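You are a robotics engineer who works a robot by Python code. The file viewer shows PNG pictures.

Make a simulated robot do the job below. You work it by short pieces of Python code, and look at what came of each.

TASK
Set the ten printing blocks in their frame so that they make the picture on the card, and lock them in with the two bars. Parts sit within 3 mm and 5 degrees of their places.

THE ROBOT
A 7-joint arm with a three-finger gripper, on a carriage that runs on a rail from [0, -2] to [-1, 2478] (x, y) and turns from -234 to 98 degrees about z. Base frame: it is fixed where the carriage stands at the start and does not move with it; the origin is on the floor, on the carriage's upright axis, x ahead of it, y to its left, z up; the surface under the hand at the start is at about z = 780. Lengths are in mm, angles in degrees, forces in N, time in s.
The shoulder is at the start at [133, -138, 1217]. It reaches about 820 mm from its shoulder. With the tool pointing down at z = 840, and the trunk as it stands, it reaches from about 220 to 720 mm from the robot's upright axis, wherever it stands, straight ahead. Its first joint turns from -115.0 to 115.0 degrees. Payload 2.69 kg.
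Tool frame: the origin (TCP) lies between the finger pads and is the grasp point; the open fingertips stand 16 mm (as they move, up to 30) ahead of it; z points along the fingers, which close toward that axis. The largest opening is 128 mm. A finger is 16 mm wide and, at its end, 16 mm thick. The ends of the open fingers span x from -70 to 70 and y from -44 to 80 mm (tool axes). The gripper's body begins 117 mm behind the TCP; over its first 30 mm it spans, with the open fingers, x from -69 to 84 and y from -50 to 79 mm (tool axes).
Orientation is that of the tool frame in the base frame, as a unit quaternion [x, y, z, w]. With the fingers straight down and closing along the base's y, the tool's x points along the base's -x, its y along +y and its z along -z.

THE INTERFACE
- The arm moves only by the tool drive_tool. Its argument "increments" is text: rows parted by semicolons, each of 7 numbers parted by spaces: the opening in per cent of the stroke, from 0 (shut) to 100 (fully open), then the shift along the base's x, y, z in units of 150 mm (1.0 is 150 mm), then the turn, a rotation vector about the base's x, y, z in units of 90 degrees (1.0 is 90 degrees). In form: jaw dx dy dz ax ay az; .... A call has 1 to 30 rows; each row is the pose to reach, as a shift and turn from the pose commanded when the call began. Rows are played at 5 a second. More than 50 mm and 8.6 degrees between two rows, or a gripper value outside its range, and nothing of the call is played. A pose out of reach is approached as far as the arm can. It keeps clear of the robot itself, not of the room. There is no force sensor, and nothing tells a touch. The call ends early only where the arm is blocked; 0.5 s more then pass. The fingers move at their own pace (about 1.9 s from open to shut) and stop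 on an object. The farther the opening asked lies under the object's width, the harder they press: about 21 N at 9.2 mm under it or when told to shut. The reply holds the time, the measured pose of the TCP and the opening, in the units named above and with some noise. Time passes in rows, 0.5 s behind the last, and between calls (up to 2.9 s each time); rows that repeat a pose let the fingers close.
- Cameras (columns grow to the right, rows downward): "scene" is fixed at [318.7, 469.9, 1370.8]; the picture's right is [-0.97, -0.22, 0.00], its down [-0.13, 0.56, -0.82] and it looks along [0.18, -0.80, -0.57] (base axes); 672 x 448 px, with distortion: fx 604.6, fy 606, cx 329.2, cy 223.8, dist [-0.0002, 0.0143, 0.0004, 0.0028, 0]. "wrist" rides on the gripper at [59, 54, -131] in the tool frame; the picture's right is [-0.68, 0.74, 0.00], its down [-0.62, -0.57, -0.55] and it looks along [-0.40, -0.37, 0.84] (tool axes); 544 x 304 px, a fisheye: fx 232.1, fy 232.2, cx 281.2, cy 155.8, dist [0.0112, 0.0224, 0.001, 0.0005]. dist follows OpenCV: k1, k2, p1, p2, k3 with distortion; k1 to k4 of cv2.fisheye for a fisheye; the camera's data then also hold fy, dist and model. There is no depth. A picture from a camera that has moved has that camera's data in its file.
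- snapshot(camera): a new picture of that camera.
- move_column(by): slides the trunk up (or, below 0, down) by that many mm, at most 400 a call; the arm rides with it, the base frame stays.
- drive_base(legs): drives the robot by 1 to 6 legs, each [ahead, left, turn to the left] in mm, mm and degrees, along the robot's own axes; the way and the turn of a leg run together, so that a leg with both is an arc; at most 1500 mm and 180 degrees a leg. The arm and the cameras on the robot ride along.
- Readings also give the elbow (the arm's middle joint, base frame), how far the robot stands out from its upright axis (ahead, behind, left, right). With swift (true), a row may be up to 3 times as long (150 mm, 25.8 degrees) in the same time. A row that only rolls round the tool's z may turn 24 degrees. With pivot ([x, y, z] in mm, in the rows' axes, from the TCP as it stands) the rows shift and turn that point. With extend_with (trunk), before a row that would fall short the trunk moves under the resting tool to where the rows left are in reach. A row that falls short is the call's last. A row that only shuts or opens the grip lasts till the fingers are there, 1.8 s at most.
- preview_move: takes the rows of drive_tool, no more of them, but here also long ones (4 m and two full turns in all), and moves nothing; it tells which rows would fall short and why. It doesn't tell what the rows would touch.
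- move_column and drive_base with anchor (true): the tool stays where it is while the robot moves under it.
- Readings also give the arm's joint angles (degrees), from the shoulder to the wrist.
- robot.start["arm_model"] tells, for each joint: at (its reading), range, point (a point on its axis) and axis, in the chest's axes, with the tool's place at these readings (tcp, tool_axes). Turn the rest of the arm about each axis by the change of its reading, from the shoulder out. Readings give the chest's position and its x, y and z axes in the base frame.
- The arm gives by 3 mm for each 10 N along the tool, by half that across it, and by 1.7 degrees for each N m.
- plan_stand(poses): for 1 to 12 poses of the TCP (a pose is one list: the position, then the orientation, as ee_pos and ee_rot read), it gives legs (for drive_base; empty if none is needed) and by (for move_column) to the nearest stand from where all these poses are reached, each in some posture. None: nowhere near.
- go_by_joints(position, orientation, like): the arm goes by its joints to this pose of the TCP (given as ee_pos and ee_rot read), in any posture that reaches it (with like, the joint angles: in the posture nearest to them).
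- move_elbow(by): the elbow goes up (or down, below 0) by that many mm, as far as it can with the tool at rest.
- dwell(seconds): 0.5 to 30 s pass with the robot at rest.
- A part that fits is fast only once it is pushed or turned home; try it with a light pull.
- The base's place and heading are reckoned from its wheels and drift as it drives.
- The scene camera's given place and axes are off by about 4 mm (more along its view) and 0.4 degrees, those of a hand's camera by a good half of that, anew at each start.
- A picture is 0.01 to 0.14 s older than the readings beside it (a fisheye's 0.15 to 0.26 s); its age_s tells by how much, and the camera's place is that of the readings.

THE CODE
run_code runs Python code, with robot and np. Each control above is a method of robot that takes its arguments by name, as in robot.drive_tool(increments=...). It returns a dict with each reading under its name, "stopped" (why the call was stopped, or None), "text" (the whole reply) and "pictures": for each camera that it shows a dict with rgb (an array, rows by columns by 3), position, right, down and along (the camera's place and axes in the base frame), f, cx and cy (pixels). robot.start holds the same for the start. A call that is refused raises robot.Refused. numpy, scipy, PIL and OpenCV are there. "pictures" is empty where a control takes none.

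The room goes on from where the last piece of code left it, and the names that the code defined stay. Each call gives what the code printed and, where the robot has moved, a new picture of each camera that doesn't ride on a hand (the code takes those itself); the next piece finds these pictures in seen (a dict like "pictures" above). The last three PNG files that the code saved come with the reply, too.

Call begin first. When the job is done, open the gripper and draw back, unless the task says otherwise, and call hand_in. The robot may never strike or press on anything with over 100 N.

Request:
begin()

```text
The code runs in /workdir/runs/start0.
time_s: 0.0
ee_pos: [378.4, -326.8, 1100.5]
ee_rot: [-0.001, 1.0, 0.0, 0.0]
finger_gap: 128.1
joint angles: [62.1, -24.4, 15.3, 115.3, -15.4, 57.8, -53.2]
elbow: [220.5, -207.0, 1506.1]
trunk travel left (down, up): [-854.0, 136.0]
robot x, y, heading: [-1.6, -1.3, 0.0]
stands out: [458.0, 219.0, 2687.0, 386.0]
chest position: [-1.2, 1.0, 1237.4]
chest axes: [[1.0, 0.0, 0.0], [0.0, 1.0, 0.0], [0.0, 0.0, 1.0]]
at 0 s; pictures: scene
```

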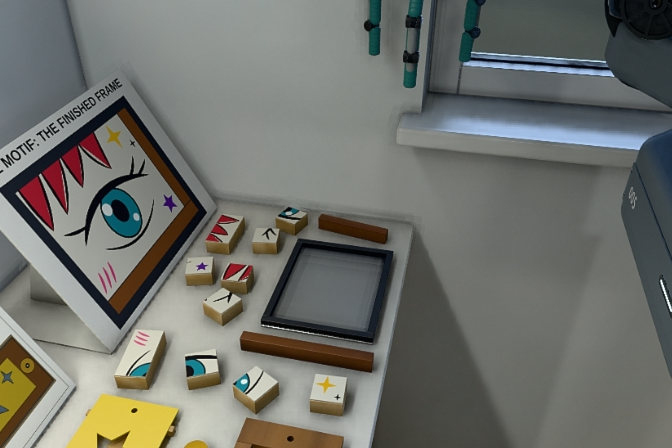

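```python
import json
from PIL import Image
s=robot.start
for k,v in s.items():
    if k!='pictures': print(k, v)
print({k:{a:(b if a!='rgb' else b.shape) for a,b in p.items()} for k,p in s['pictures'].items()})
r=robot.snapshot(camera='wrist')
print(r['text'])
p=r['pictures']['wrist']
print({a:(b if a!='rgb' else b.shape) for a,b in p.items()})
Image.fromarray(p['rgb']).resize((1632,912),Image.LANCZOS).save('w.png')
Image.fromarray(s['pictures']['scene']['rgb']).resize((2016,1344),Image.LANCZOS).save('s.png')
```

```text
stopped None
text time_s: 0.0
ee_pos: [378.4, -326.8, 1100.5]
ee_rot: [-0.001, 1.0, 0.0, 0.0]
finger_gap: 128.1
joint angles: [62.1, -24.4, 15.3, 115.3, -15.4, 57.8, -53.2]
elbow: [220.5, -207.0, 1506.1]
trunk travel left (down, up): [-854.0, 136.0]
robot x, y, heading: [-1.6, -1.3, 0.0]
stands out: [458.0, 219.0, 2687.0, 386.0]
chest position: [-1.2, 1.0, 1237.4]
chest axes: [[1.0, 0.0, 0.0], [0.0, 1.0, 0.0], [0.0, 0.0, 1.0]]
time_s 0.0
ee_pos [378.4, -326.8, 1100.5]
ee_rot [-0.001, 1.0, 0.0, 0.0]
finger_gap 128.1
joint angles [62.1, -24.4, 15.3, 115.3, -15.4, 57.8, -53.2]
elbow [220.5, -207.0, 1506.1]
trunk travel left (down, up) [-854.0, 136.0]
robot x, y, heading [-1.6, -1.3, 0.0]
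stands out [458.0, 219.0, 2687.0, 386.0]
chest position [-1.2, 1.0, 1237.4]
chest axes [[1.0, 0.0, 0.0], [0.0, 1.0, 0.0], [0.0, 0.0, 1.0]]
arm_model {'at': [62.12, -24.39, 15.29, 115.27, -15.42, 57.75, -53.15], 'range': [[-112.0, 112.0], [-135.0, 135.0], [-18.0, 155.0], [2.0, 147.0], [-164.0, 164.0], [-164.0, 164.0], [-172.0, 172.0]], 'point': [[60.0, 0.0, -100.0], [133.4, -138.8, -20.0], [133.4, -138.8, 0.0], [220.1, -205.8, 267.8], [283.0, -254.5, 246.0], [378.2, -328.2, 142.9], [378.3, -328.2, 72.9]], 'axis': [[0.0, 0.0, -1.0], [0.0, 0.0, -1.0], [0.6119, 0.791, 0.0], [0.6119, 0.791, 0.0], [0.6009, -0.4649, -0.6502], [0.6929, 0.5193, -0.5001], [0.0, 0.0, -1.0]], 'slides': [False, False, False, False, False, False, False], 'tcp': [378.3, -328.2, -137.1], 'tool_axes': [[-1.0, -0.0001, 0.0], [0.0, 1.0, 0.0], [0.0, 0.0, -1.0]]}
{'scene': {'position': array([ 318.7,  469.9, 1370.8]), 'right': array([-0.9747, -0.2234,  0.    ]), 'down': array([-0.128 ,  0.5585, -0.8196]), 'along': array([ 0.1831, -0.7989, -0.573 ]), 'f': 604.6, 'cx': 329.2, 'cy': 223.8, 'fy': 606.0, 'dist': array([-0.0002,  0.0143,  0.0004,  0.0028,  0.    ]), 'model': 'radial', 'age_s': 0.11, 'rgb': (448, 672, 3)}, 'wrist': {'position': array([ 320.2, -272.8, 1230. ]), 'right': array([ 0.6765,  0.7364, -0.0018]), 'down': array([ 0.6163, -0.5649,  0.5488]), 'along': array([ 0.4032, -0.3724, -0.8359]), 'f': 232.1, 'cx': 281.2, 'cy': 155.8, 'fy': 232.2, 'dist': array([0.0112, 0.0224, 0.001 , 0.0005]), 'model': 'fisheye', 'age_s': 0.182, 'rgb': (304, 544, 3)}}
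taken
{'position': array([ 320.2, -272.8, 1230. ]), 'right': array([ 0.6765,  0.7364, -0.0018]), 'down': array([ 0.6163, -0.5649,  0.5488]), 'along': array([ 0.4032, -0.3724, -0.8359]), 'f': 232.1, 'cx': 281.2, 'cy': 155.8, 'fy': 232.2, 'dist': array([0.0112, 0.0224, 0.001 , 0.0005]), 'model': 'fisheye', 'age_s': 0.182, 'rgb': (304, 544, 3)}
at 0 s; pictures: w.png
```

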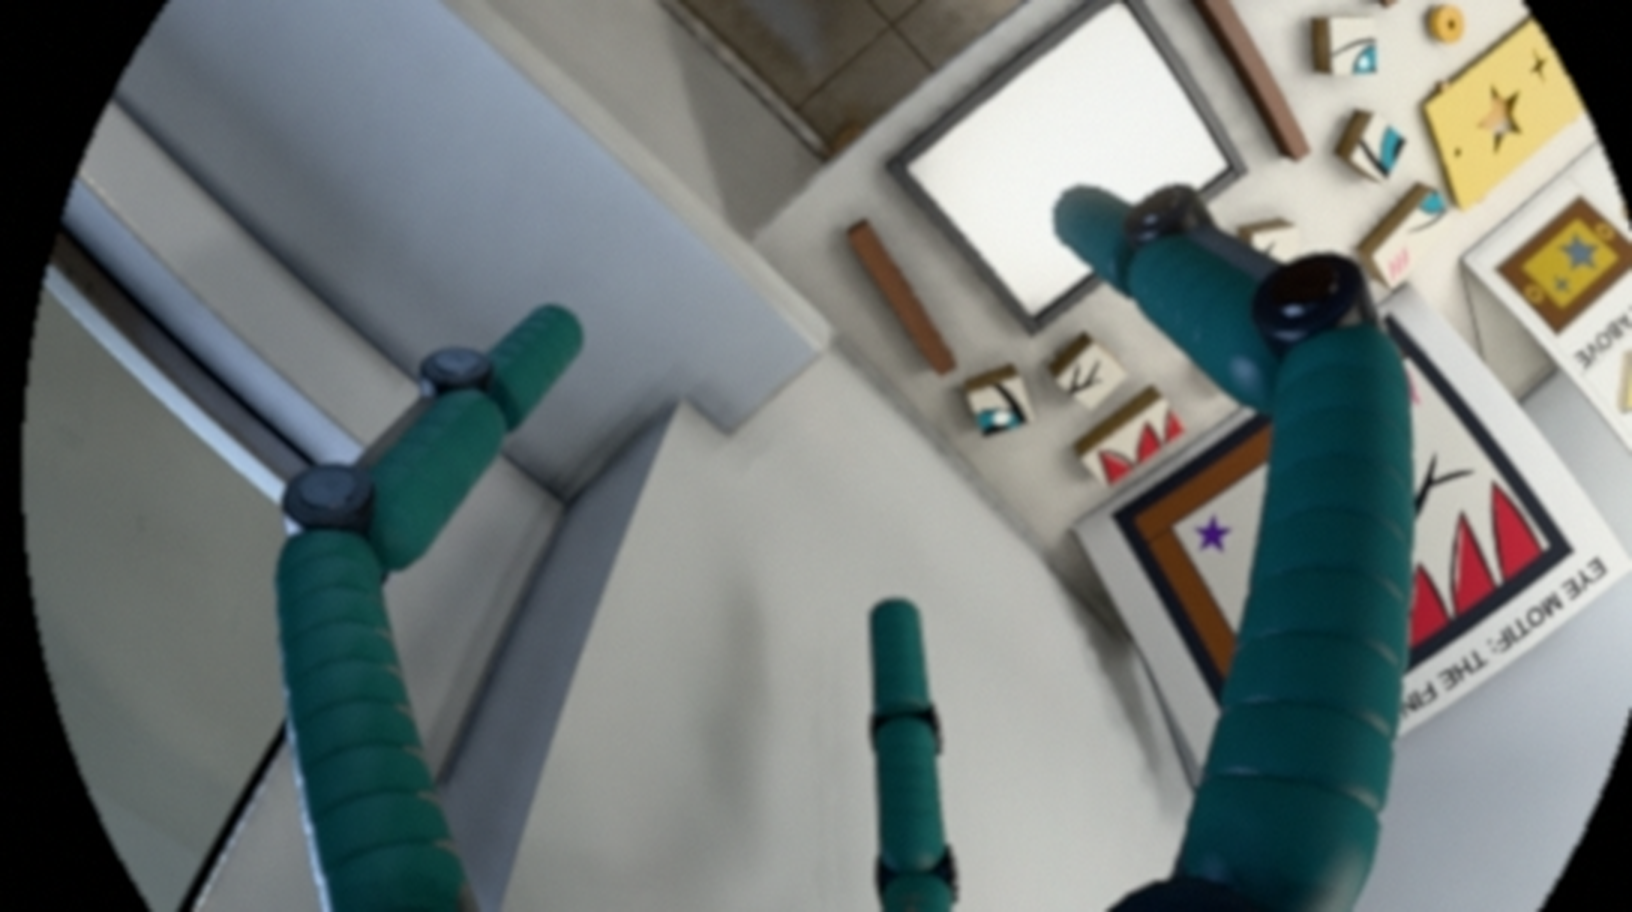

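View /workdir/runs/start0/s.png

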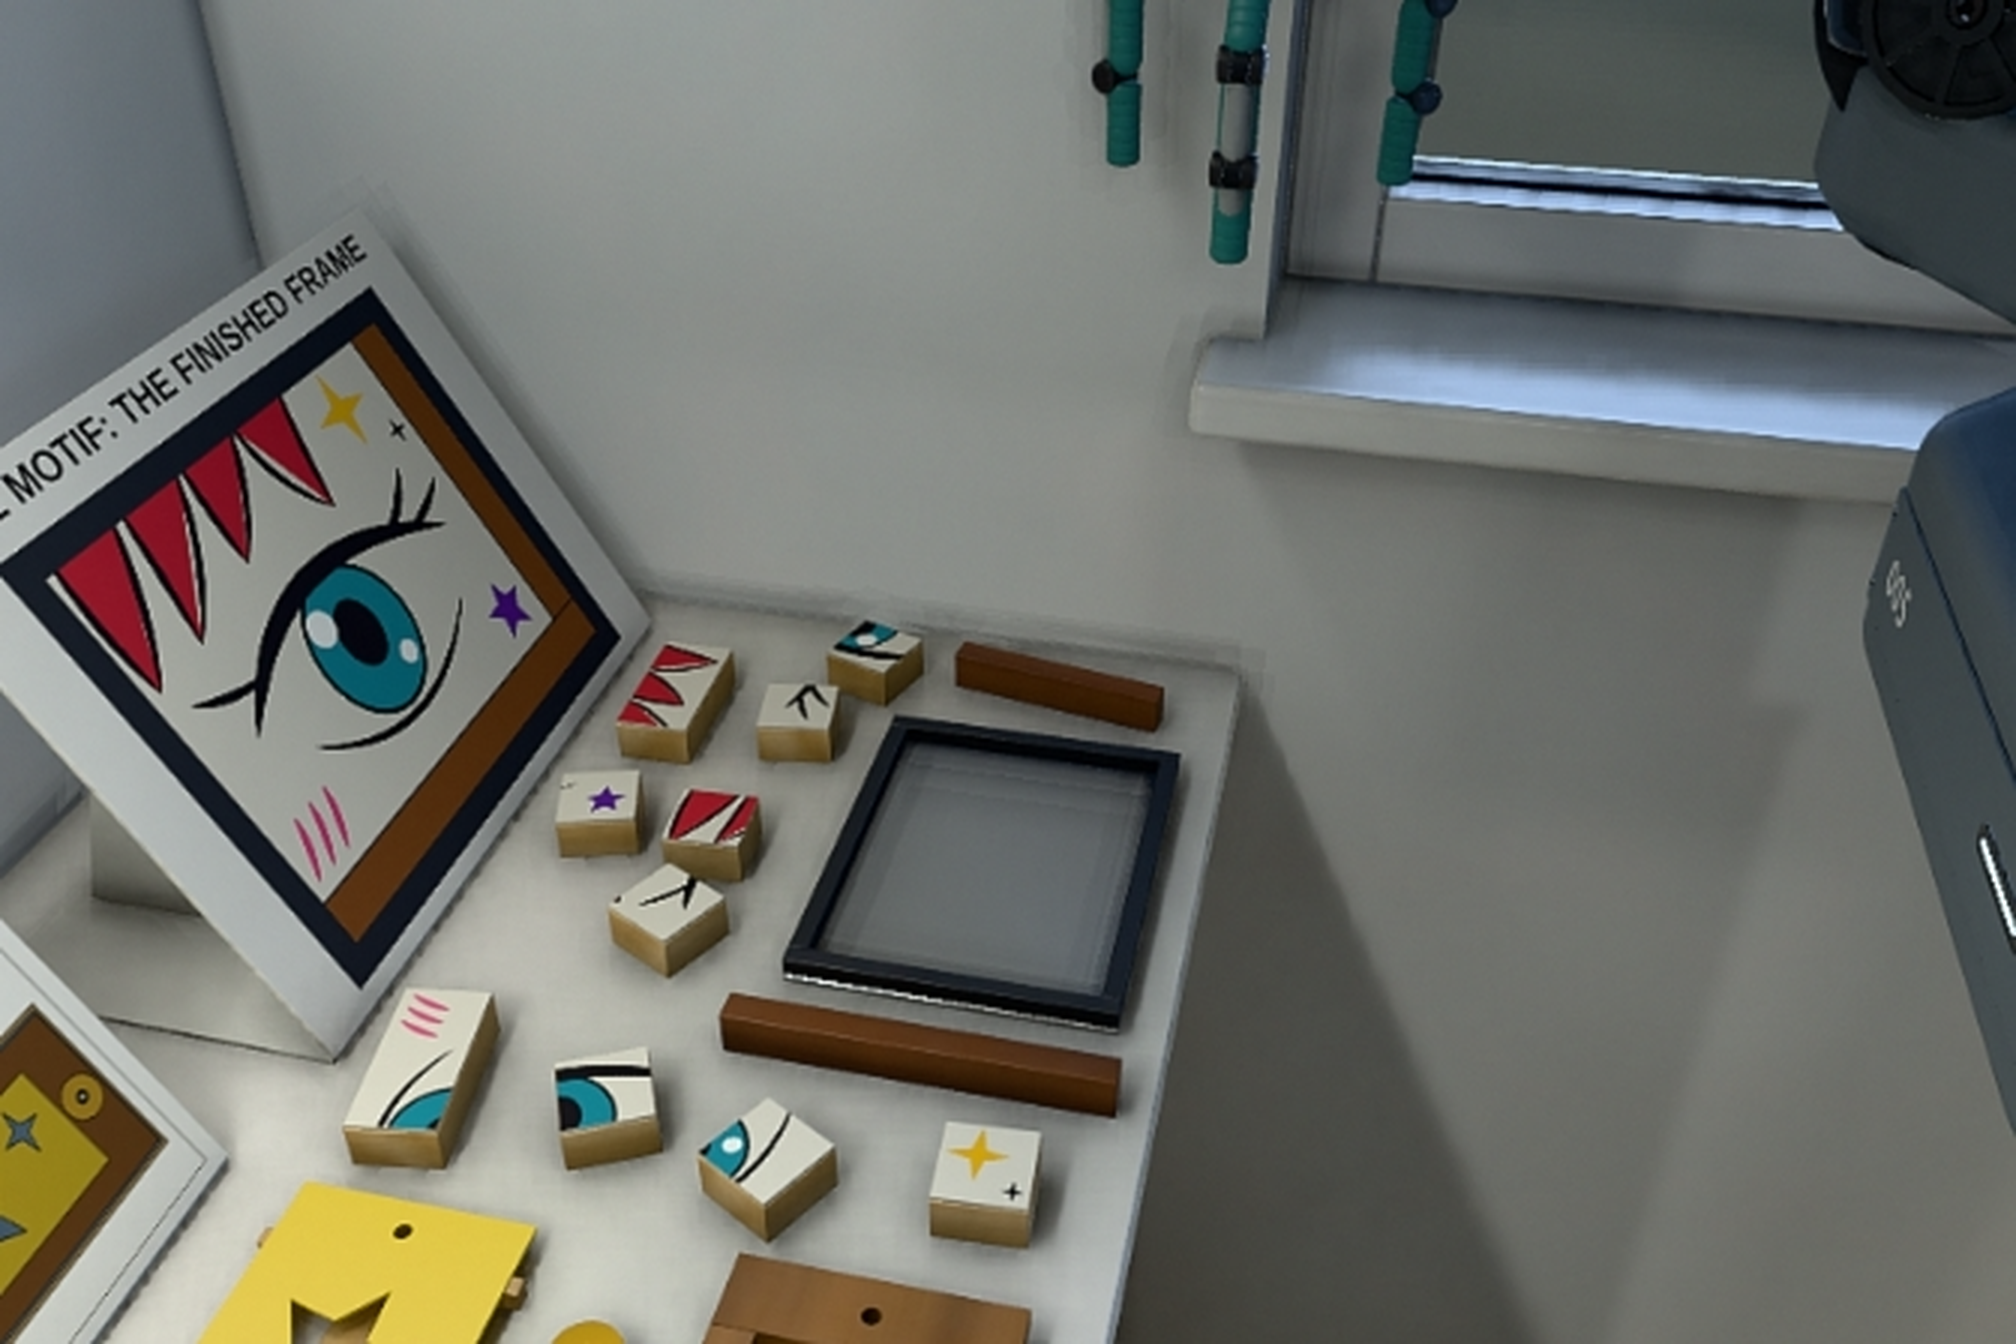

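```python
import cv2, numpy as np
from scipy.spatial.transform import Rotation as Rot
from PIL import Image, ImageDraw
def camR(p): 
    R=np.array([p['right'],p['down'],p['along']],float)
    u,_,vt=np.linalg.svd(R); return u@vt
def proj(p,P):
    P=np.asarray(P,float); sh=P.shape[:-1]
    Q=(P.reshape(-1,3)-p['position'])@camR(p).T
    d=p['dist']
    if p['model']=='fisheye':
        r=np.hypot(Q[:,0],Q[:,1]); th=np.arctan2(r,Q[:,2])
        td=th*(1+d[0]*th**2+d[1]*th**4+d[2]*th**6+d[3]*th**8)
        sc=td/np.maximum(r,1e-9); x=Q[:,0]*sc; y=Q[:,1]*sc
    else:
        a=Q[:,0]/Q[:,2]; b=Q[:,1]/Q[:,2]; r2=a*a+b*b
        k=1+d[0]*r2+d[1]*r2**2+d[4]*r2**3
        x=a*k+2*d[2]*a*b+d[3]*(r2+2*a*a); y=b*k+d[2]*(r2+2*b*b)+2*d[3]*a*b
    return np.stack([p['f']*x+p['cx'],p['fy']*y+p['cy']],-1).reshape(sh+(2,))
def ray(p,uv):
    uv=np.asarray(uv,float).reshape(-1,2)
    K=np.array([[p['f'],0,p['cx']],[0,p['fy'],p['cy']],[0,0,1]])
    if p['model']=='fisheye':
        x=(uv[:,0]-p['cx'])/p['f']; y=(uv[:,1]-p['cy'])/p['fy']; td=np.hypot(x,y); th=td.copy(); d=p['dist']
        for i in range(20):
            f=th*(1+d[0]*th**2+d[1]*th**4+d[2]*th**6+d[3]*th**8)-td
            df=1+3*d[0]*th**2+5*d[1]*th**4+7*d[2]*th**6+9*d[3]*th**8
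            th-=f/df
        s_=np.sin(th)/np.maximum(td,1e-9)
        v=np.stack([x*s_,y*s_,np.cos(th)],-1)
    else:
        n=cv2.undistortPoints(uv.reshape(-1,1,2),K,np.array(p['dist'])).reshape(-1,2)
        v=np.c_[n,np.ones(len(n))]; v/=np.linalg.norm(v,axis=1)[:,None]
    return v@camR(p)
def onz(p,uv,z):
    v=ray(p,uv); t=(z-p['position'][2])/v[:,2]
    return p['position']+v*t[:,None]
def ortho(p,z,x0,x1,y0,y1,s=3,grid=50,interp=cv2.INTER_CUBIC):
    # picture: up=+x, left=+y
    W=int((y1-y0)*s);H=int((x1-x0)*s)
    ys=y1-(np.arange(W)+.5)/s; xs=x1-(np.arange(H)+.5)/s
    Y,X=np.meshgrid(ys,xs)
    uv=proj(p,np.stack([X,Y,np.full_like(X,z)],-1)).astype(np.float32)
    im=cv2.remap(p['rgb'],uv[...,0],uv[...,1],interp)
    if grid:
        im=np.ascontiguousarray(im)
        for x in np.arange(np.ceil(x0/grid)*grid,x1,grid):
            v=int((x1-x)*s); cv2.line(im,(0,v),(12,v),(255,0,0),1); cv2.putText(im,str(int(x)),(14,v+4),0,.45,(255,0,0),1)
            for y in np.arange(np.ceil(y0/grid)*grid,y1,grid):
                u=int((y1-y)*s); cv2.drawMarker(im,(u,v),(0,255,0),cv2.MARKER_CROSS,7,1)
        for y in np.arange(np.ceil(y0/grid)*grid,y1,grid):
            u=int((y1-y)*s); cv2.line(im,(u,0),(u,12),(255,0,0),1); cv2.putText(im,str(int(y)),(u-15,26),0,.45,(255,0,0),1)
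    return im
def save(im,n): Image.fromarray(im).save(n)
S0=robot.start['pictures']['scene']
W0=p
save(ortho(S0,780,250,800,-550,150,2),'o1.png')
save(ortho(W0,780,250,800,-550,150,2),'o2.png')
```

```text
at 0 s; pictures: o1.png, o2.png
```

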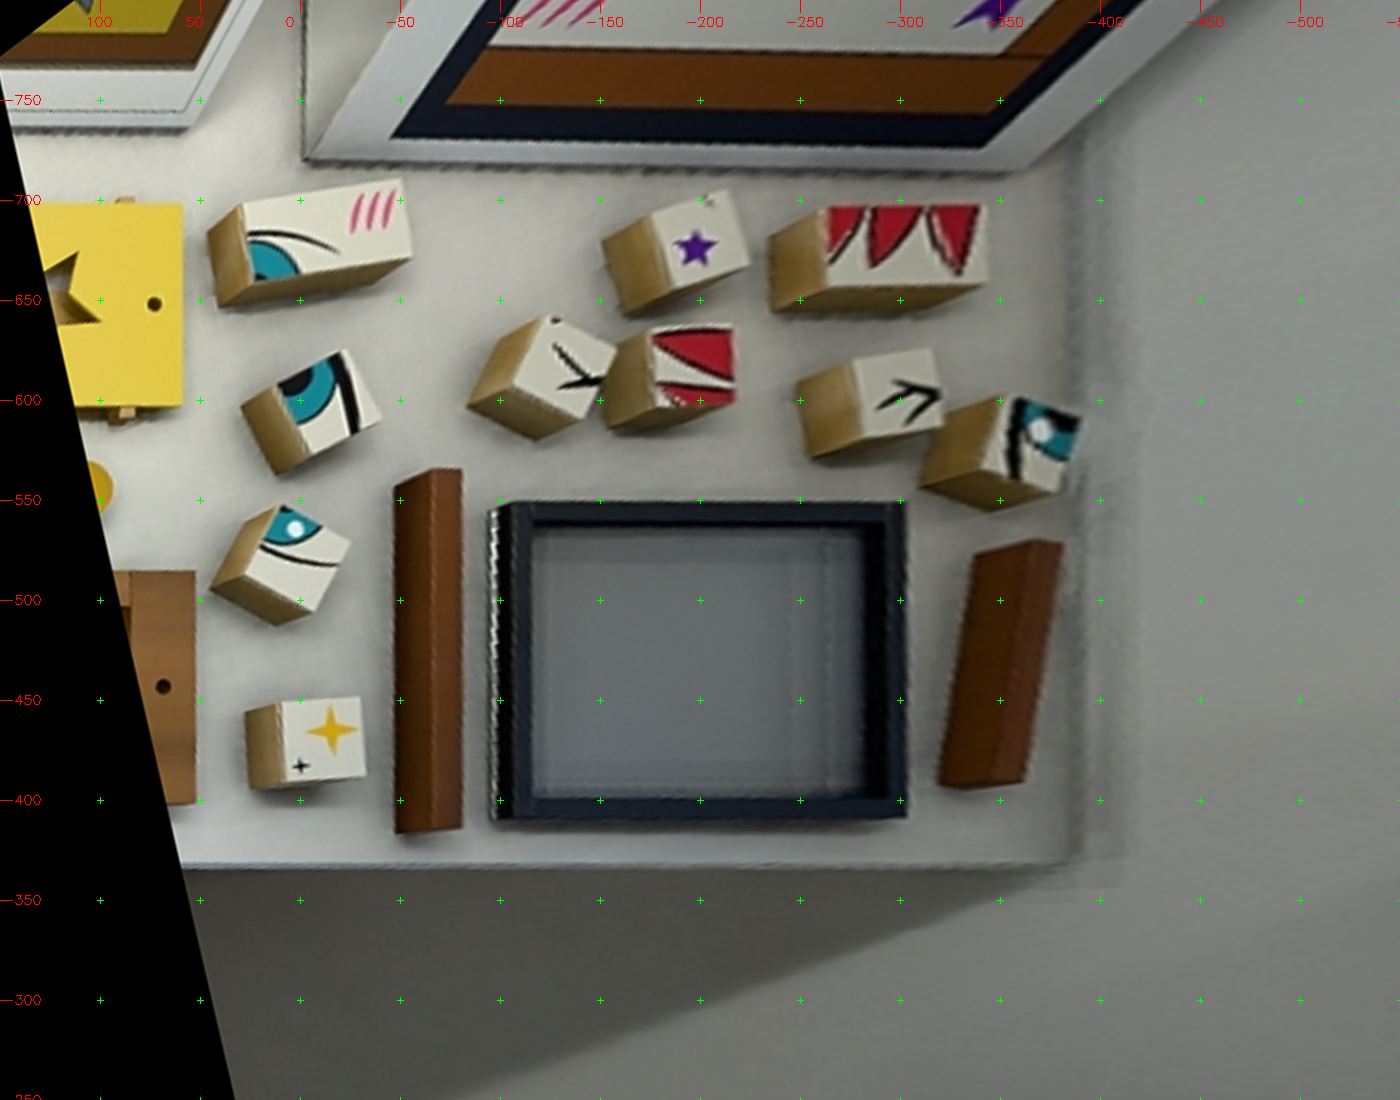

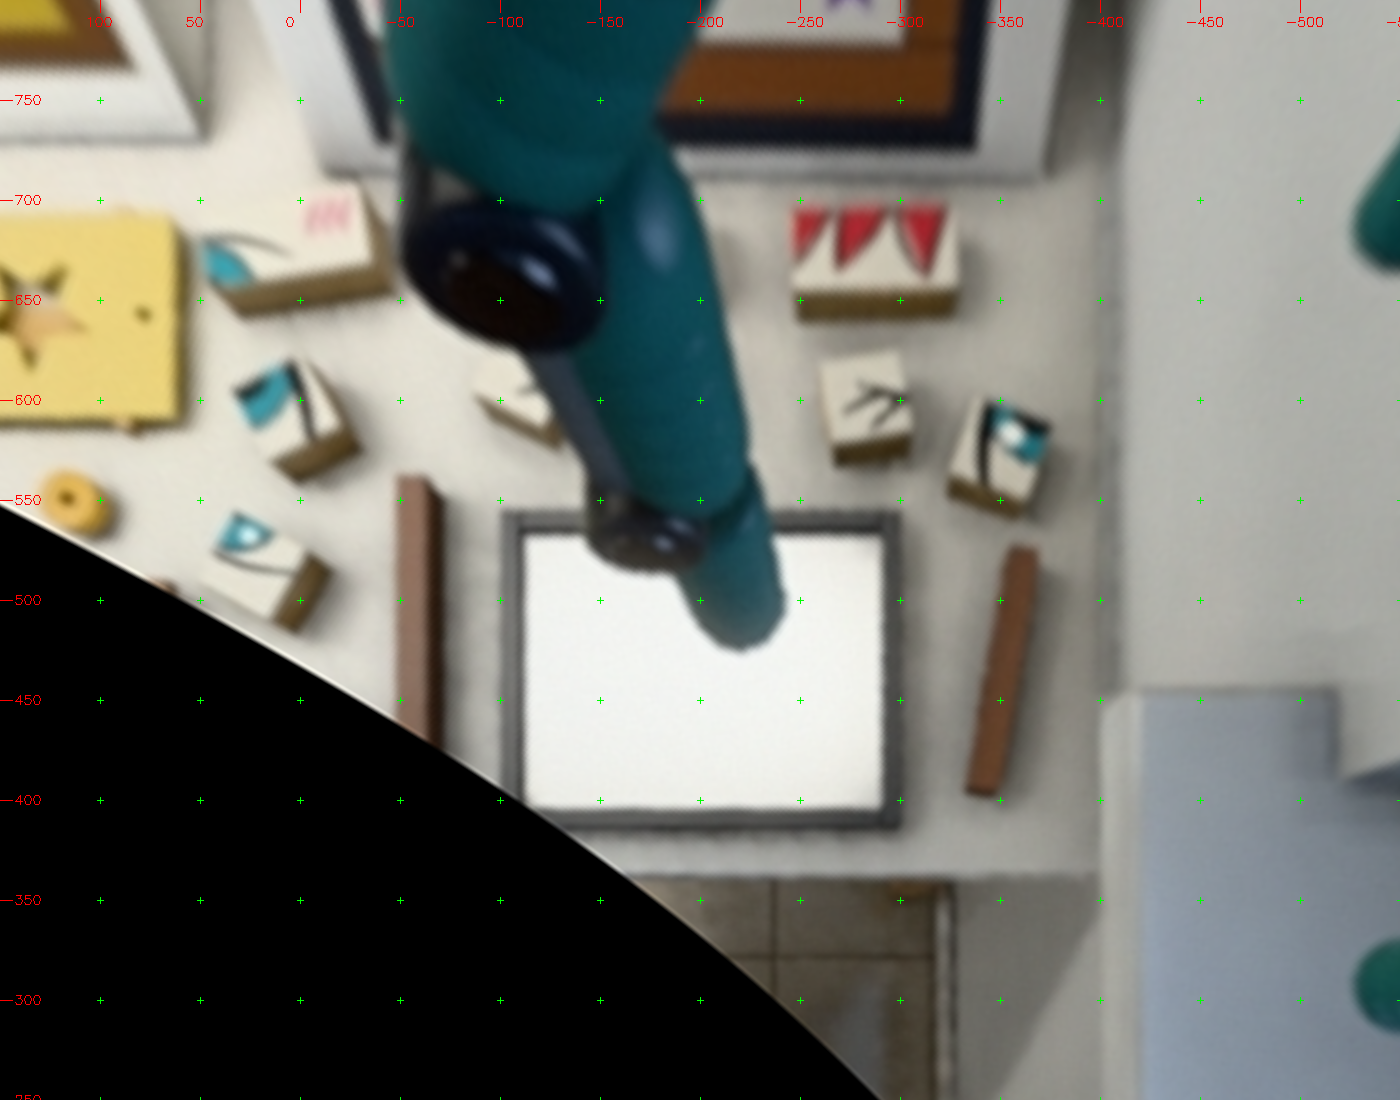

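```python
src=np.array([[47,577],[371,322],[596,631],[356,941]],np.float32)/3-1/3
Wc,Hc=176*6,136*6
dst=np.array([[0,0],[Wc,0],[Wc,Hc],[0,Hc]],np.float32)+100
Hm=cv2.getPerspectiveTransform(src,dst)
card=cv2.warpPerspective(S0['rgb'],Hm,(Wc+200,Hc+300),flags=cv2.INTER_CUBIC)
c2=card.copy()
for i in range(5): cv2.line(c2,(100+240*i,100),(100+240*i,100+720),(0,255,0),1)
for i in range(4): cv2.line(c2,(100,100+240*i),(100+960,100+240*i),(0,255,0),1)
save(c2,'card.png')
save(ortho(S0,800,350,750,-420,80,3),'o1.png')
```

```text
at 0 s; pictures: card.png, o1.png
```

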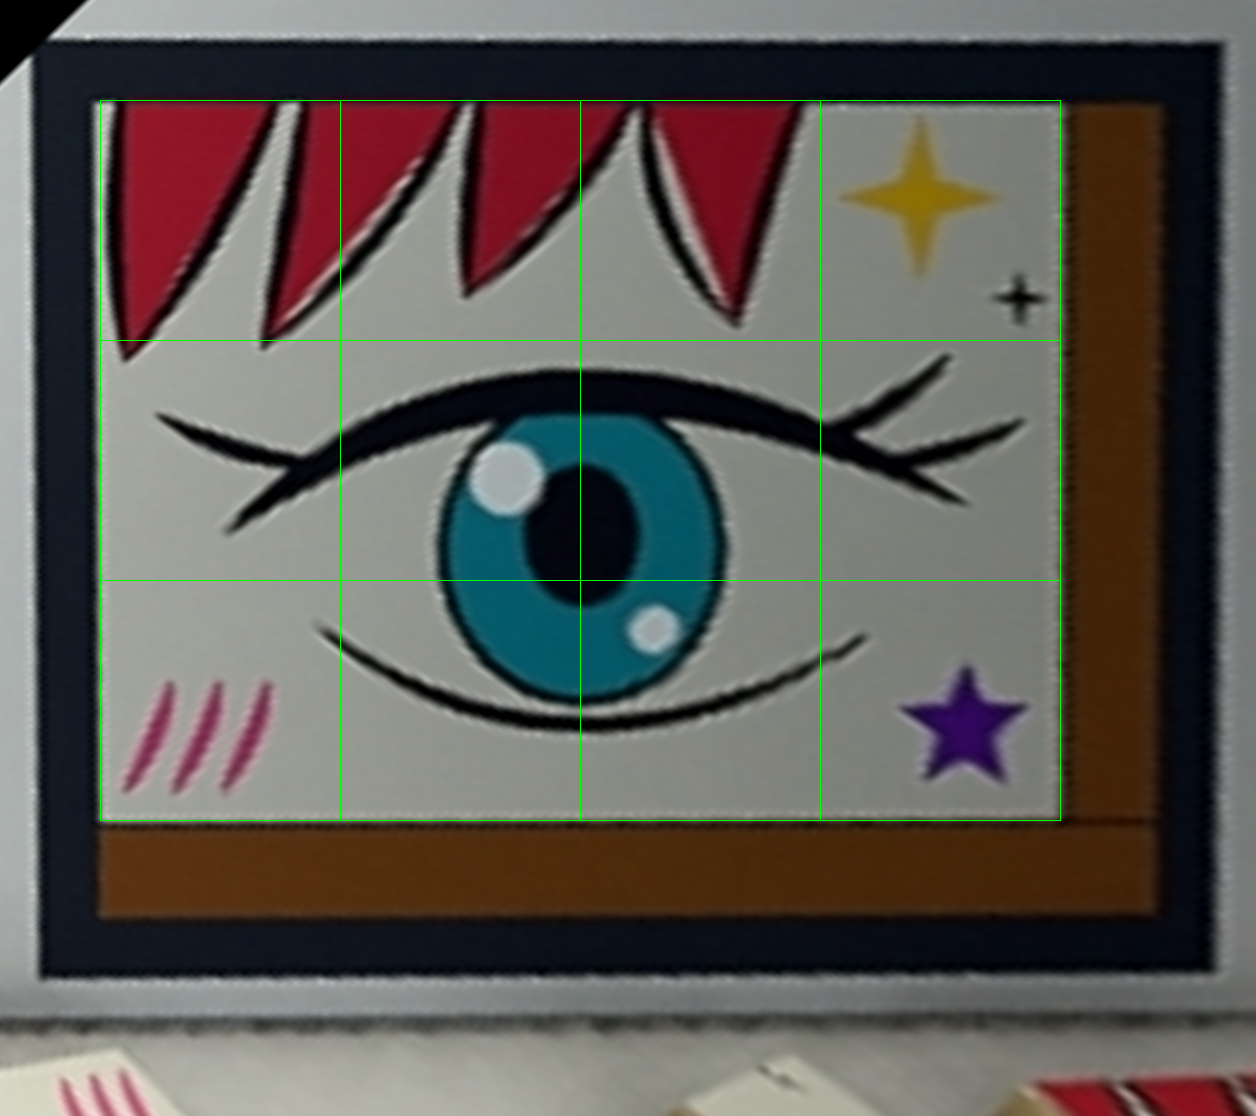

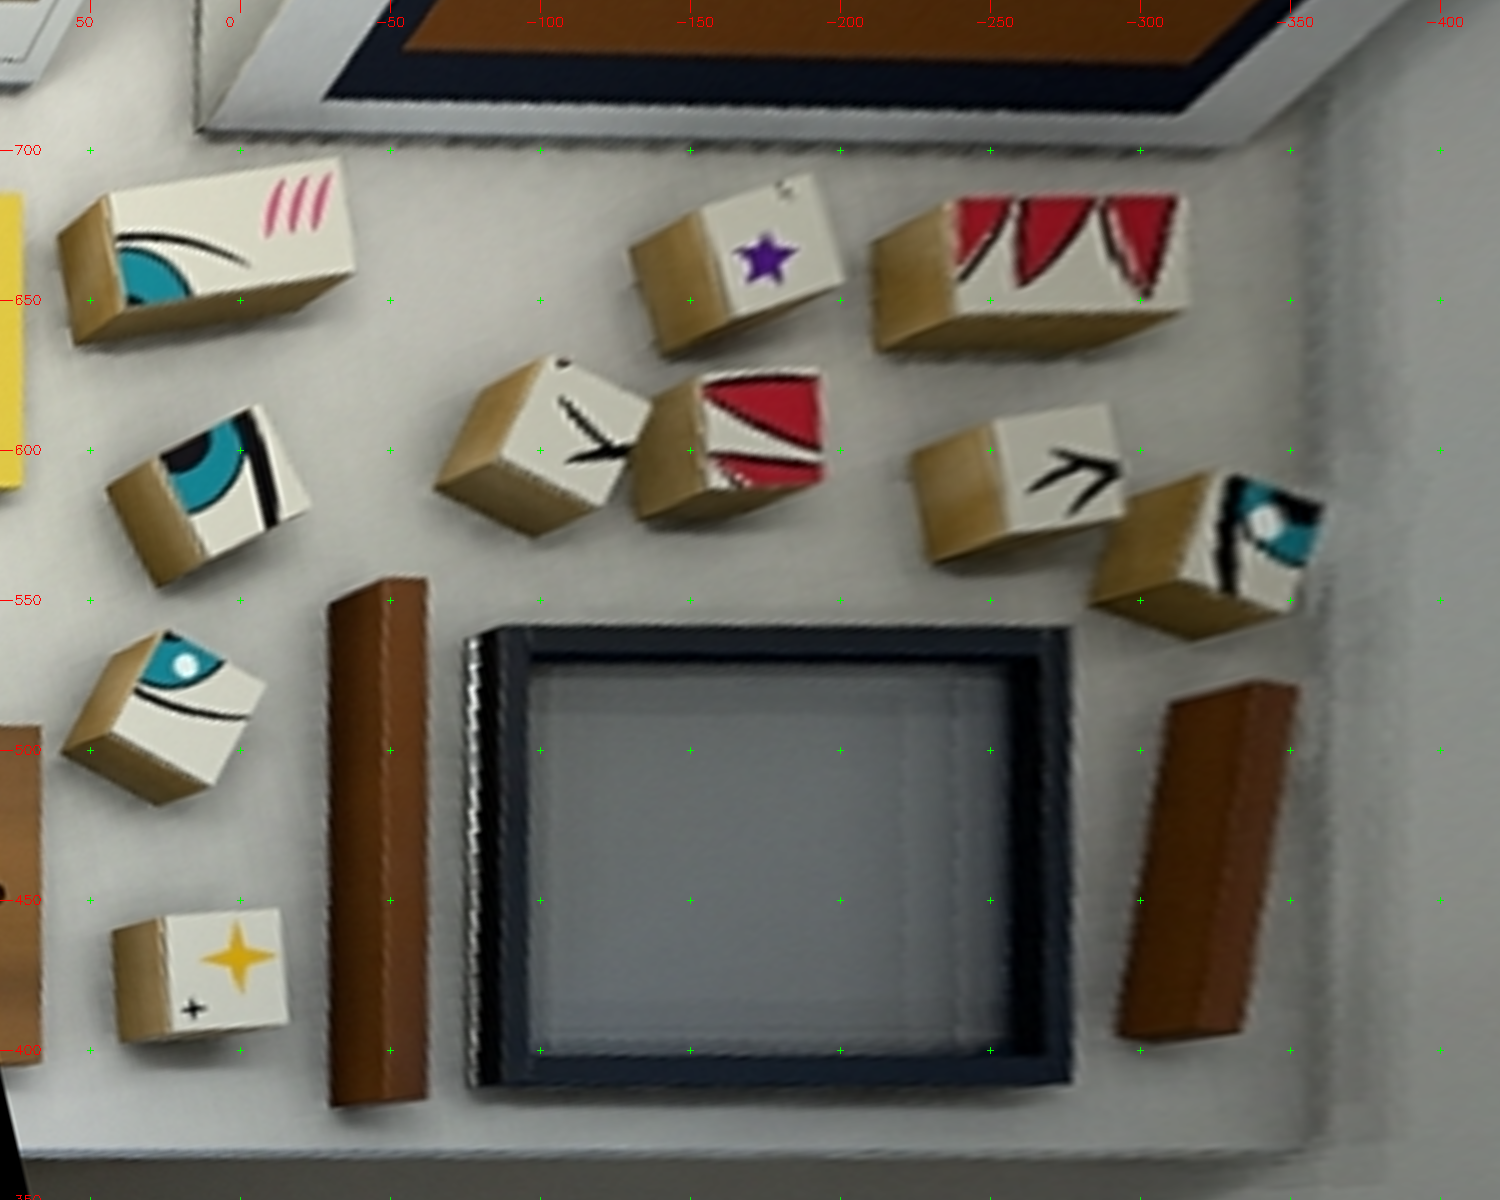

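```python
import time
rs=[robot.dwell(seconds=0.5) for i in range(8)]
for r in rs: print(r['ee_pos'],r['ee_rot'],r['finger_gap'],r['chest position'],r['robot x, y, heading'],r['joint angles'])
print(rs[-1]['text'])
print(robot.preview_move(increments="100 0 1 0 0 0 0; 100 0.15 2.8 -0.3 0 0 0")['text'])
```

```text
[378.5, -326.7, 1100.6] [-0.001, 1.0, 0.0, 0.0] 128.1 [-1.2, 1.0, 1237.4] [-1.6, -1.3, 0.0] [62.1, -24.4, 15.3, 115.3, -15.4, 57.8, -53.2]
[378.5, -326.8, 1100.5] [-0.001, 1.0, 0.0, 0.0] 128.1 [-1.2, 1.0, 1237.4] [-1.6, -1.3, 0.0] [62.1, -24.4, 15.3, 115.3, -15.4, 57.8, -53.2]
[378.5, -326.8, 1100.5] [-0.001, 1.0, 0.0, 0.0] 128.1 [-1.2, 1.0, 1237.4] [-1.6, -1.3, 0.0] [62.1, -24.4, 15.3, 115.3, -15.4, 57.8, -53.2]
[378.5, -326.8, 1100.5] [-0.001, 1.0, 0.0, 0.0] 128.1 [-1.2, 1.0, 1237.4] [-1.6, -1.3, 0.0] [62.1, -24.4, 15.3, 115.3, -15.4, 57.8, -53.2]
[378.5, -326.8, 1100.6] [-0.001, 1.0, 0.0, 0.0] 128.1 [-1.2, 1.0, 1237.4] [-1.6, -1.3, 0.0] [62.1, -24.4, 15.3, 115.3, -15.4, 57.8, -53.2]
[378.5, -326.8, 1100.5] [-0.001, 1.0, 0.0, 0.0] 128.1 [-1.2, 1.0, 1237.4] [-1.6, -1.3, 0.0] [62.1, -24.4, 15.3, 115.3, -15.4, 57.8, -53.2]
[378.5, -326.8, 1100.5] [-0.001, 1.0, 0.0, 0.0] 128.1 [-1.2, 1.0, 1237.4] [-1.6, -1.3, 0.0] [62.1, -24.4, 15.3, 115.3, -15.4, 57.8, -53.2]
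[378.5, -326.8, 1100.5] [-0.001, 1.0, 0.0, 0.0] 128.1 [-1.2, 1.0, 1237.4] [-1.6, -1.3, 0.0] [62.1, -24.4, 15.3, 115.3, -15.4, 57.8, -53.2]
time_s: 4.1
ee_pos: [378.5, -326.8, 1100.5]
ee_rot: [-0.001, 1.0, 0.0, 0.0]
finger_gap: 128.1
joint angles: [62.1, -24.4, 15.3, 115.3, -15.4, 57.8, -53.2]
elbow: [220.5, -207.0, 1506.1]
trunk travel left (down, up): [-854.0, 136.0]
robot x, y, heading: [-1.6, -1.3, 0.0]
stands out: [458.0, 219.0, 2687.0, 386.0]
chest position: [-1.2, 1.0, 1237.4]
chest axes: [[1.0, 0.0, 0.0], [0.0, 1.0, 0.0], [0.0, 0.0, 1.0]]
every row is in reach
at 4 s; pictures: scene
```

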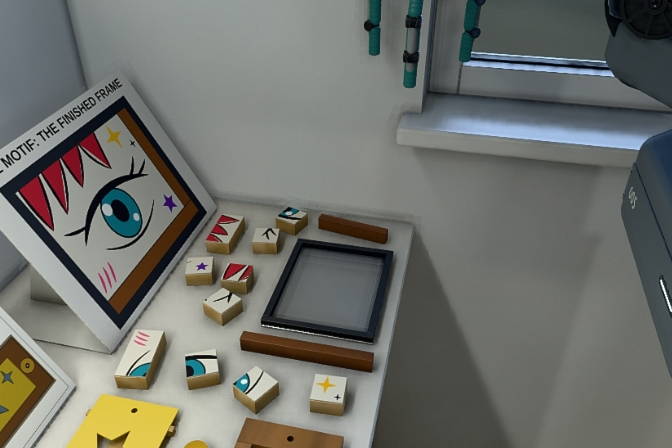

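```python
R0=Rot.from_quat([0,1,0,0])
def Ryaw(a): return Rot.from_euler('z',a,degrees=True)*R0
class St: pass
st=St(); st.p=np.array([378.5,-326.8,1100.5]); st.R=Rot.from_quat([-0.001,1,0,0]); st.j=100.; st.last=rs[-1]
LOG=[]
def yawof(R):
    m=(R*R0.inv()).as_matrix(); return np.degrees(np.arctan2(m[1,0],m[0,0]))
def rows_for(wps,step=30,astep=7):
    # wps: list of (p,R,jaw_pct,nrows or None)
    rows=[];p=st.p.copy();R=st.R;j=st.j
    for (p1,R1,j1,n) in wps:
        p1=p if p1 is None else np.array(p1,float); R1=R if R1 is None else R1; j1=j if j1 is None else j1
        rv=(R1*R.inv()).as_rotvec()
        m=max(1,int(np.ceil(np.linalg.norm(p1-p)/step)),int(np.ceil(np.degrees(np.linalg.norm(rv))/astep)))
        if n: m=max(m,n)
        for i in range(1,m+1):
            t=i/m; rows.append((p+(p1-p)*t,Rot.from_rotvec(rv*t)*R,j+(j1-j)*t))
        p,R,j=p1,R1,j1
    return rows
def fmt(rows):
    out=[]
    for (p,R,j) in rows:
        d=(p-st.p)/150; rv=np.degrees((R*st.R.inv()).as_rotvec())/90
        out.append("%.2f %.5f %.5f %.5f %.5f %.5f %.5f"%(min(100,max(0,j)),*d,*rv))
    return '; '.join(out)
def show(r):
    R=Rot.from_quat(r['ee_rot']); e=np.degrees((R*st.R.inv()).as_rotvec())
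    print('pos',r['ee_pos'],'err',np.round(np.array(r['ee_pos'])-st.p,1),'rerr',np.round(e,1),'yaw %.1f'%yawof(R),'gap',r['finger_gap'],'elb',r['elbow'],'q',r['joint angles'],'out',r['stands out'][3],'chz',r['chest position'][2],'STOP '+str(r['stopped']) if r['stopped'] else '')
class Stopped(Exception): pass
def play(rows,verbose=True):
    r=None
    while rows:
        # keep the total turn of a call under 150 degrees
        k=0
        while k<min(30,len(rows)) and np.degrees((rows[k][1]*st.R.inv()).magnitude())<150: k+=1
        ch,rows=rows[:k],rows[k:]
        r=robot.drive_tool(increments=fmt(ch)); st.last=r; LOG.append({k:v for k,v in r.items() if k!='pictures'})
        st.p,st.R,st.j=ch[-1][0].copy(),ch[-1][1],ch[-1][2]
        if r['stopped'] or np.linalg.norm(np.array(r['ee_pos'])-st.p)>8:
            show(r); print(r['text'])
            st.p=np.array(r['ee_pos']); st.R=Rot.from_quat(r['ee_rot'])
            raise Stopped(str(r['stopped']))
    if verbose: show(r)
    return r
def go(p=None,yaw=None,gap=None,R=None,n=None,step=30,astep=7,hold=0,verbose=True):
    if yaw is not None: R=Ryaw(yaw)
    j=None if gap is None else gap/1.28
    rows=rows_for([(p,R,j,n)],step,astep); rows+= [rows[-1]]*hold
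    return play(rows,verbose)
def prev(p=None,yaw=None,R=None):
    if yaw is not None: R=Ryaw(yaw)
    rows=rows_for([(p,R,None,None)],60,15)
    return robot.preview_move(increments=fmt(rows))['text']
def snap(c='wrist'):
    r=robot.snapshot(camera=c); p=r['pictures'][c]; p=dict(p)
    if c=='wrist':
        p['tp']=np.array(st.last['ee_pos']); p['tR']=Rot.from_quat(st.last['ee_rot']); p['gap']=st.last['finger_gap']
    return p
def big(p,n,s=3,box=None):
    im=Image.fromarray(p['rgb'])
    if box: im=im.crop(box)
    im.resize((im.width*s,im.height*s),Image.BICUBIC).save(n)
r=go([420,-150,1080],0)
print(r['text'], list(r['pictures']))
r=go([420,100,1030],0)
```

```text
pos [419.8, -151.0, 1080.1] err [-0.2 -1.   0.1] rerr [-0.2  0.   0. ] yaw 0.0 gap 128.1 elb [247.2, -116.2, 1520.3] q [42.4, -31.8, 7.5, 133.0, -12.3, 46.0, -22.3] out 218.0 chz 1237.4 
time_s: 5.9
ee_pos: [419.8, -151.0, 1080.1]
ee_rot: [0.0, 1.0, -0.002, 0.0]
finger_gap: 128.1
joint angles: [42.4, -31.8, 7.5, 133.0, -12.3, 46.0, -22.3]
elbow: [247.2, -116.2, 1520.3]
joints allow a turn about the tool's z of: [220.0, -150.0]
trunk travel left (down, up): [-854.0, 136.0]
robot x, y, heading: [-1.6, -1.3, 0.0]
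stands out: [500.0, 218.0, 2687.0, 218.0]
chest position: [-1.1, 1.1, 1237.4]
chest axes: [[1.0, 0.0, -0.0001], [0.0, 1.0, -0.0001], [0.0001, 0.0001, 1.0]] []
pos [420.3, 99.4, 1029.8] err [ 0.3 -0.6 -0.2] rerr [-0.2  0.  -0.1] yaw -0.1 gap 128.1 elb [307.9, 24.9, 1499.5] q [16.9, -51.5, 17.2, 136.0, -8.3, 31.3, 27.0] out 219.0 chz 1237.7
at 8 s; pictures: scene
```

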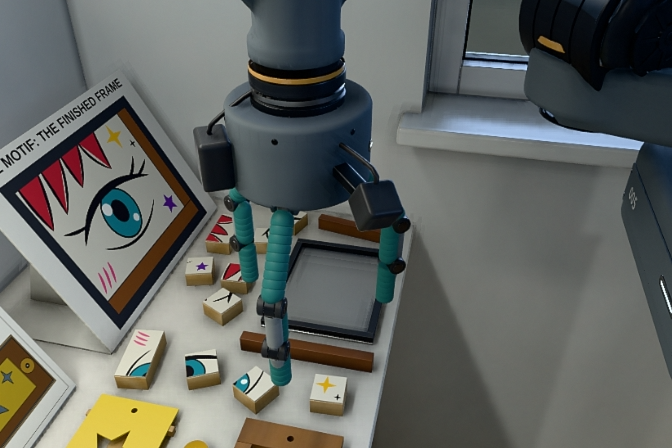

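```python
FS={};FW={}
for g in [128,90,64,48,26,10,0]:
    r=go(gap=g,hold=3)
    FS[g]=snap('scene');FW[g]=snap('wrist')
ims=[np.array(Image.fromarray(FS[g]['rgb']).crop((200,170,430,410)).resize((690,720),Image.BICUBIC)) for g in [90,64,48,26,10,0]]
save(np.vstack([np.hstack(ims[:3]),np.hstack(ims[3:])]),'a.png')
ims=[cv2.resize(FW[g]['rgb'],None,fx=1.7,fy=1.7,interpolation=cv2.INTER_CUBIC) for g in [90,64,48,26,10,0]]
save(np.vstack([np.hstack(ims[:2]),np.hstack(ims[2:4]),np.hstack(ims[4:])]),'b.png')
```

```text
pos [419.0, 99.1, 1028.5] err [-1.  -0.9 -1.5] rerr [0. 0. 0.] yaw 0.0 gap 128.1 elb [309.4, 22.9, 1503.4] q [17.1, -51.7, 17.1, 136.3, -7.9, 30.9, 26.7] out 219.0 chz 1237.7 
pos [419.0, 99.0, 1028.5] err [-1.  -1.  -1.5] rerr [0. 0. 0.] yaw 0.0 gap 90.0 elb [309.4, 22.9, 1503.4] q [17.1, -51.7, 17.1, 136.3, -7.9, 30.9, 26.7] out 219.0 chz 1237.7 
pos [419.0, 99.0, 1028.5] err [-1.  -1.  -1.5] rerr [0. 0. 0.] yaw 0.0 gap 64.0 elb [309.4, 22.9, 1503.4] q [17.1, -51.7, 17.1, 136.3, -7.9, 30.9, 26.7] out 218.0 chz 1237.7 
pos [419.0, 99.0, 1028.5] err [-1.  -1.  -1.5] rerr [0. 0. 0.] yaw 0.0 gap 47.9 elb [309.4, 22.9, 1503.4] q [17.1, -51.7, 17.1, 136.3, -7.9, 30.9, 26.7] out 218.0 chz 1237.7 
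pos [419.0, 99.0, 1028.5] err [-1.  -1.  -1.5] rerr [0. 0. 0.] yaw 0.0 gap 26.2 elb [309.4, 22.9, 1503.4] q [17.1, -51.7, 17.1, 136.3, -7.9, 30.9, 26.7] out 219.0 chz 1237.7 
pos [419.0, 99.0, 1028.5] err [-1.  -1.  -1.5] rerr [0. 0. 0.] yaw 0.0 gap 9.9 elb [309.4, 22.9, 1503.4] q [17.1, -51.7, 17.1, 136.3, -7.9, 30.9, 26.7] out 218.0 chz 1237.7 
pos [419.0, 99.0, 1028.5] err [-1.  -1.  -1.5] rerr [0. 0. 0.] yaw 0.0 gap 2.7 elb [309.4, 22.9, 1503.4] q [17.1, -51.7, 17.1, 136.3, -7.9, 30.9, 26.7] out 219.0 chz 1237.7
at 17 s; pictures: scene, b.png
```

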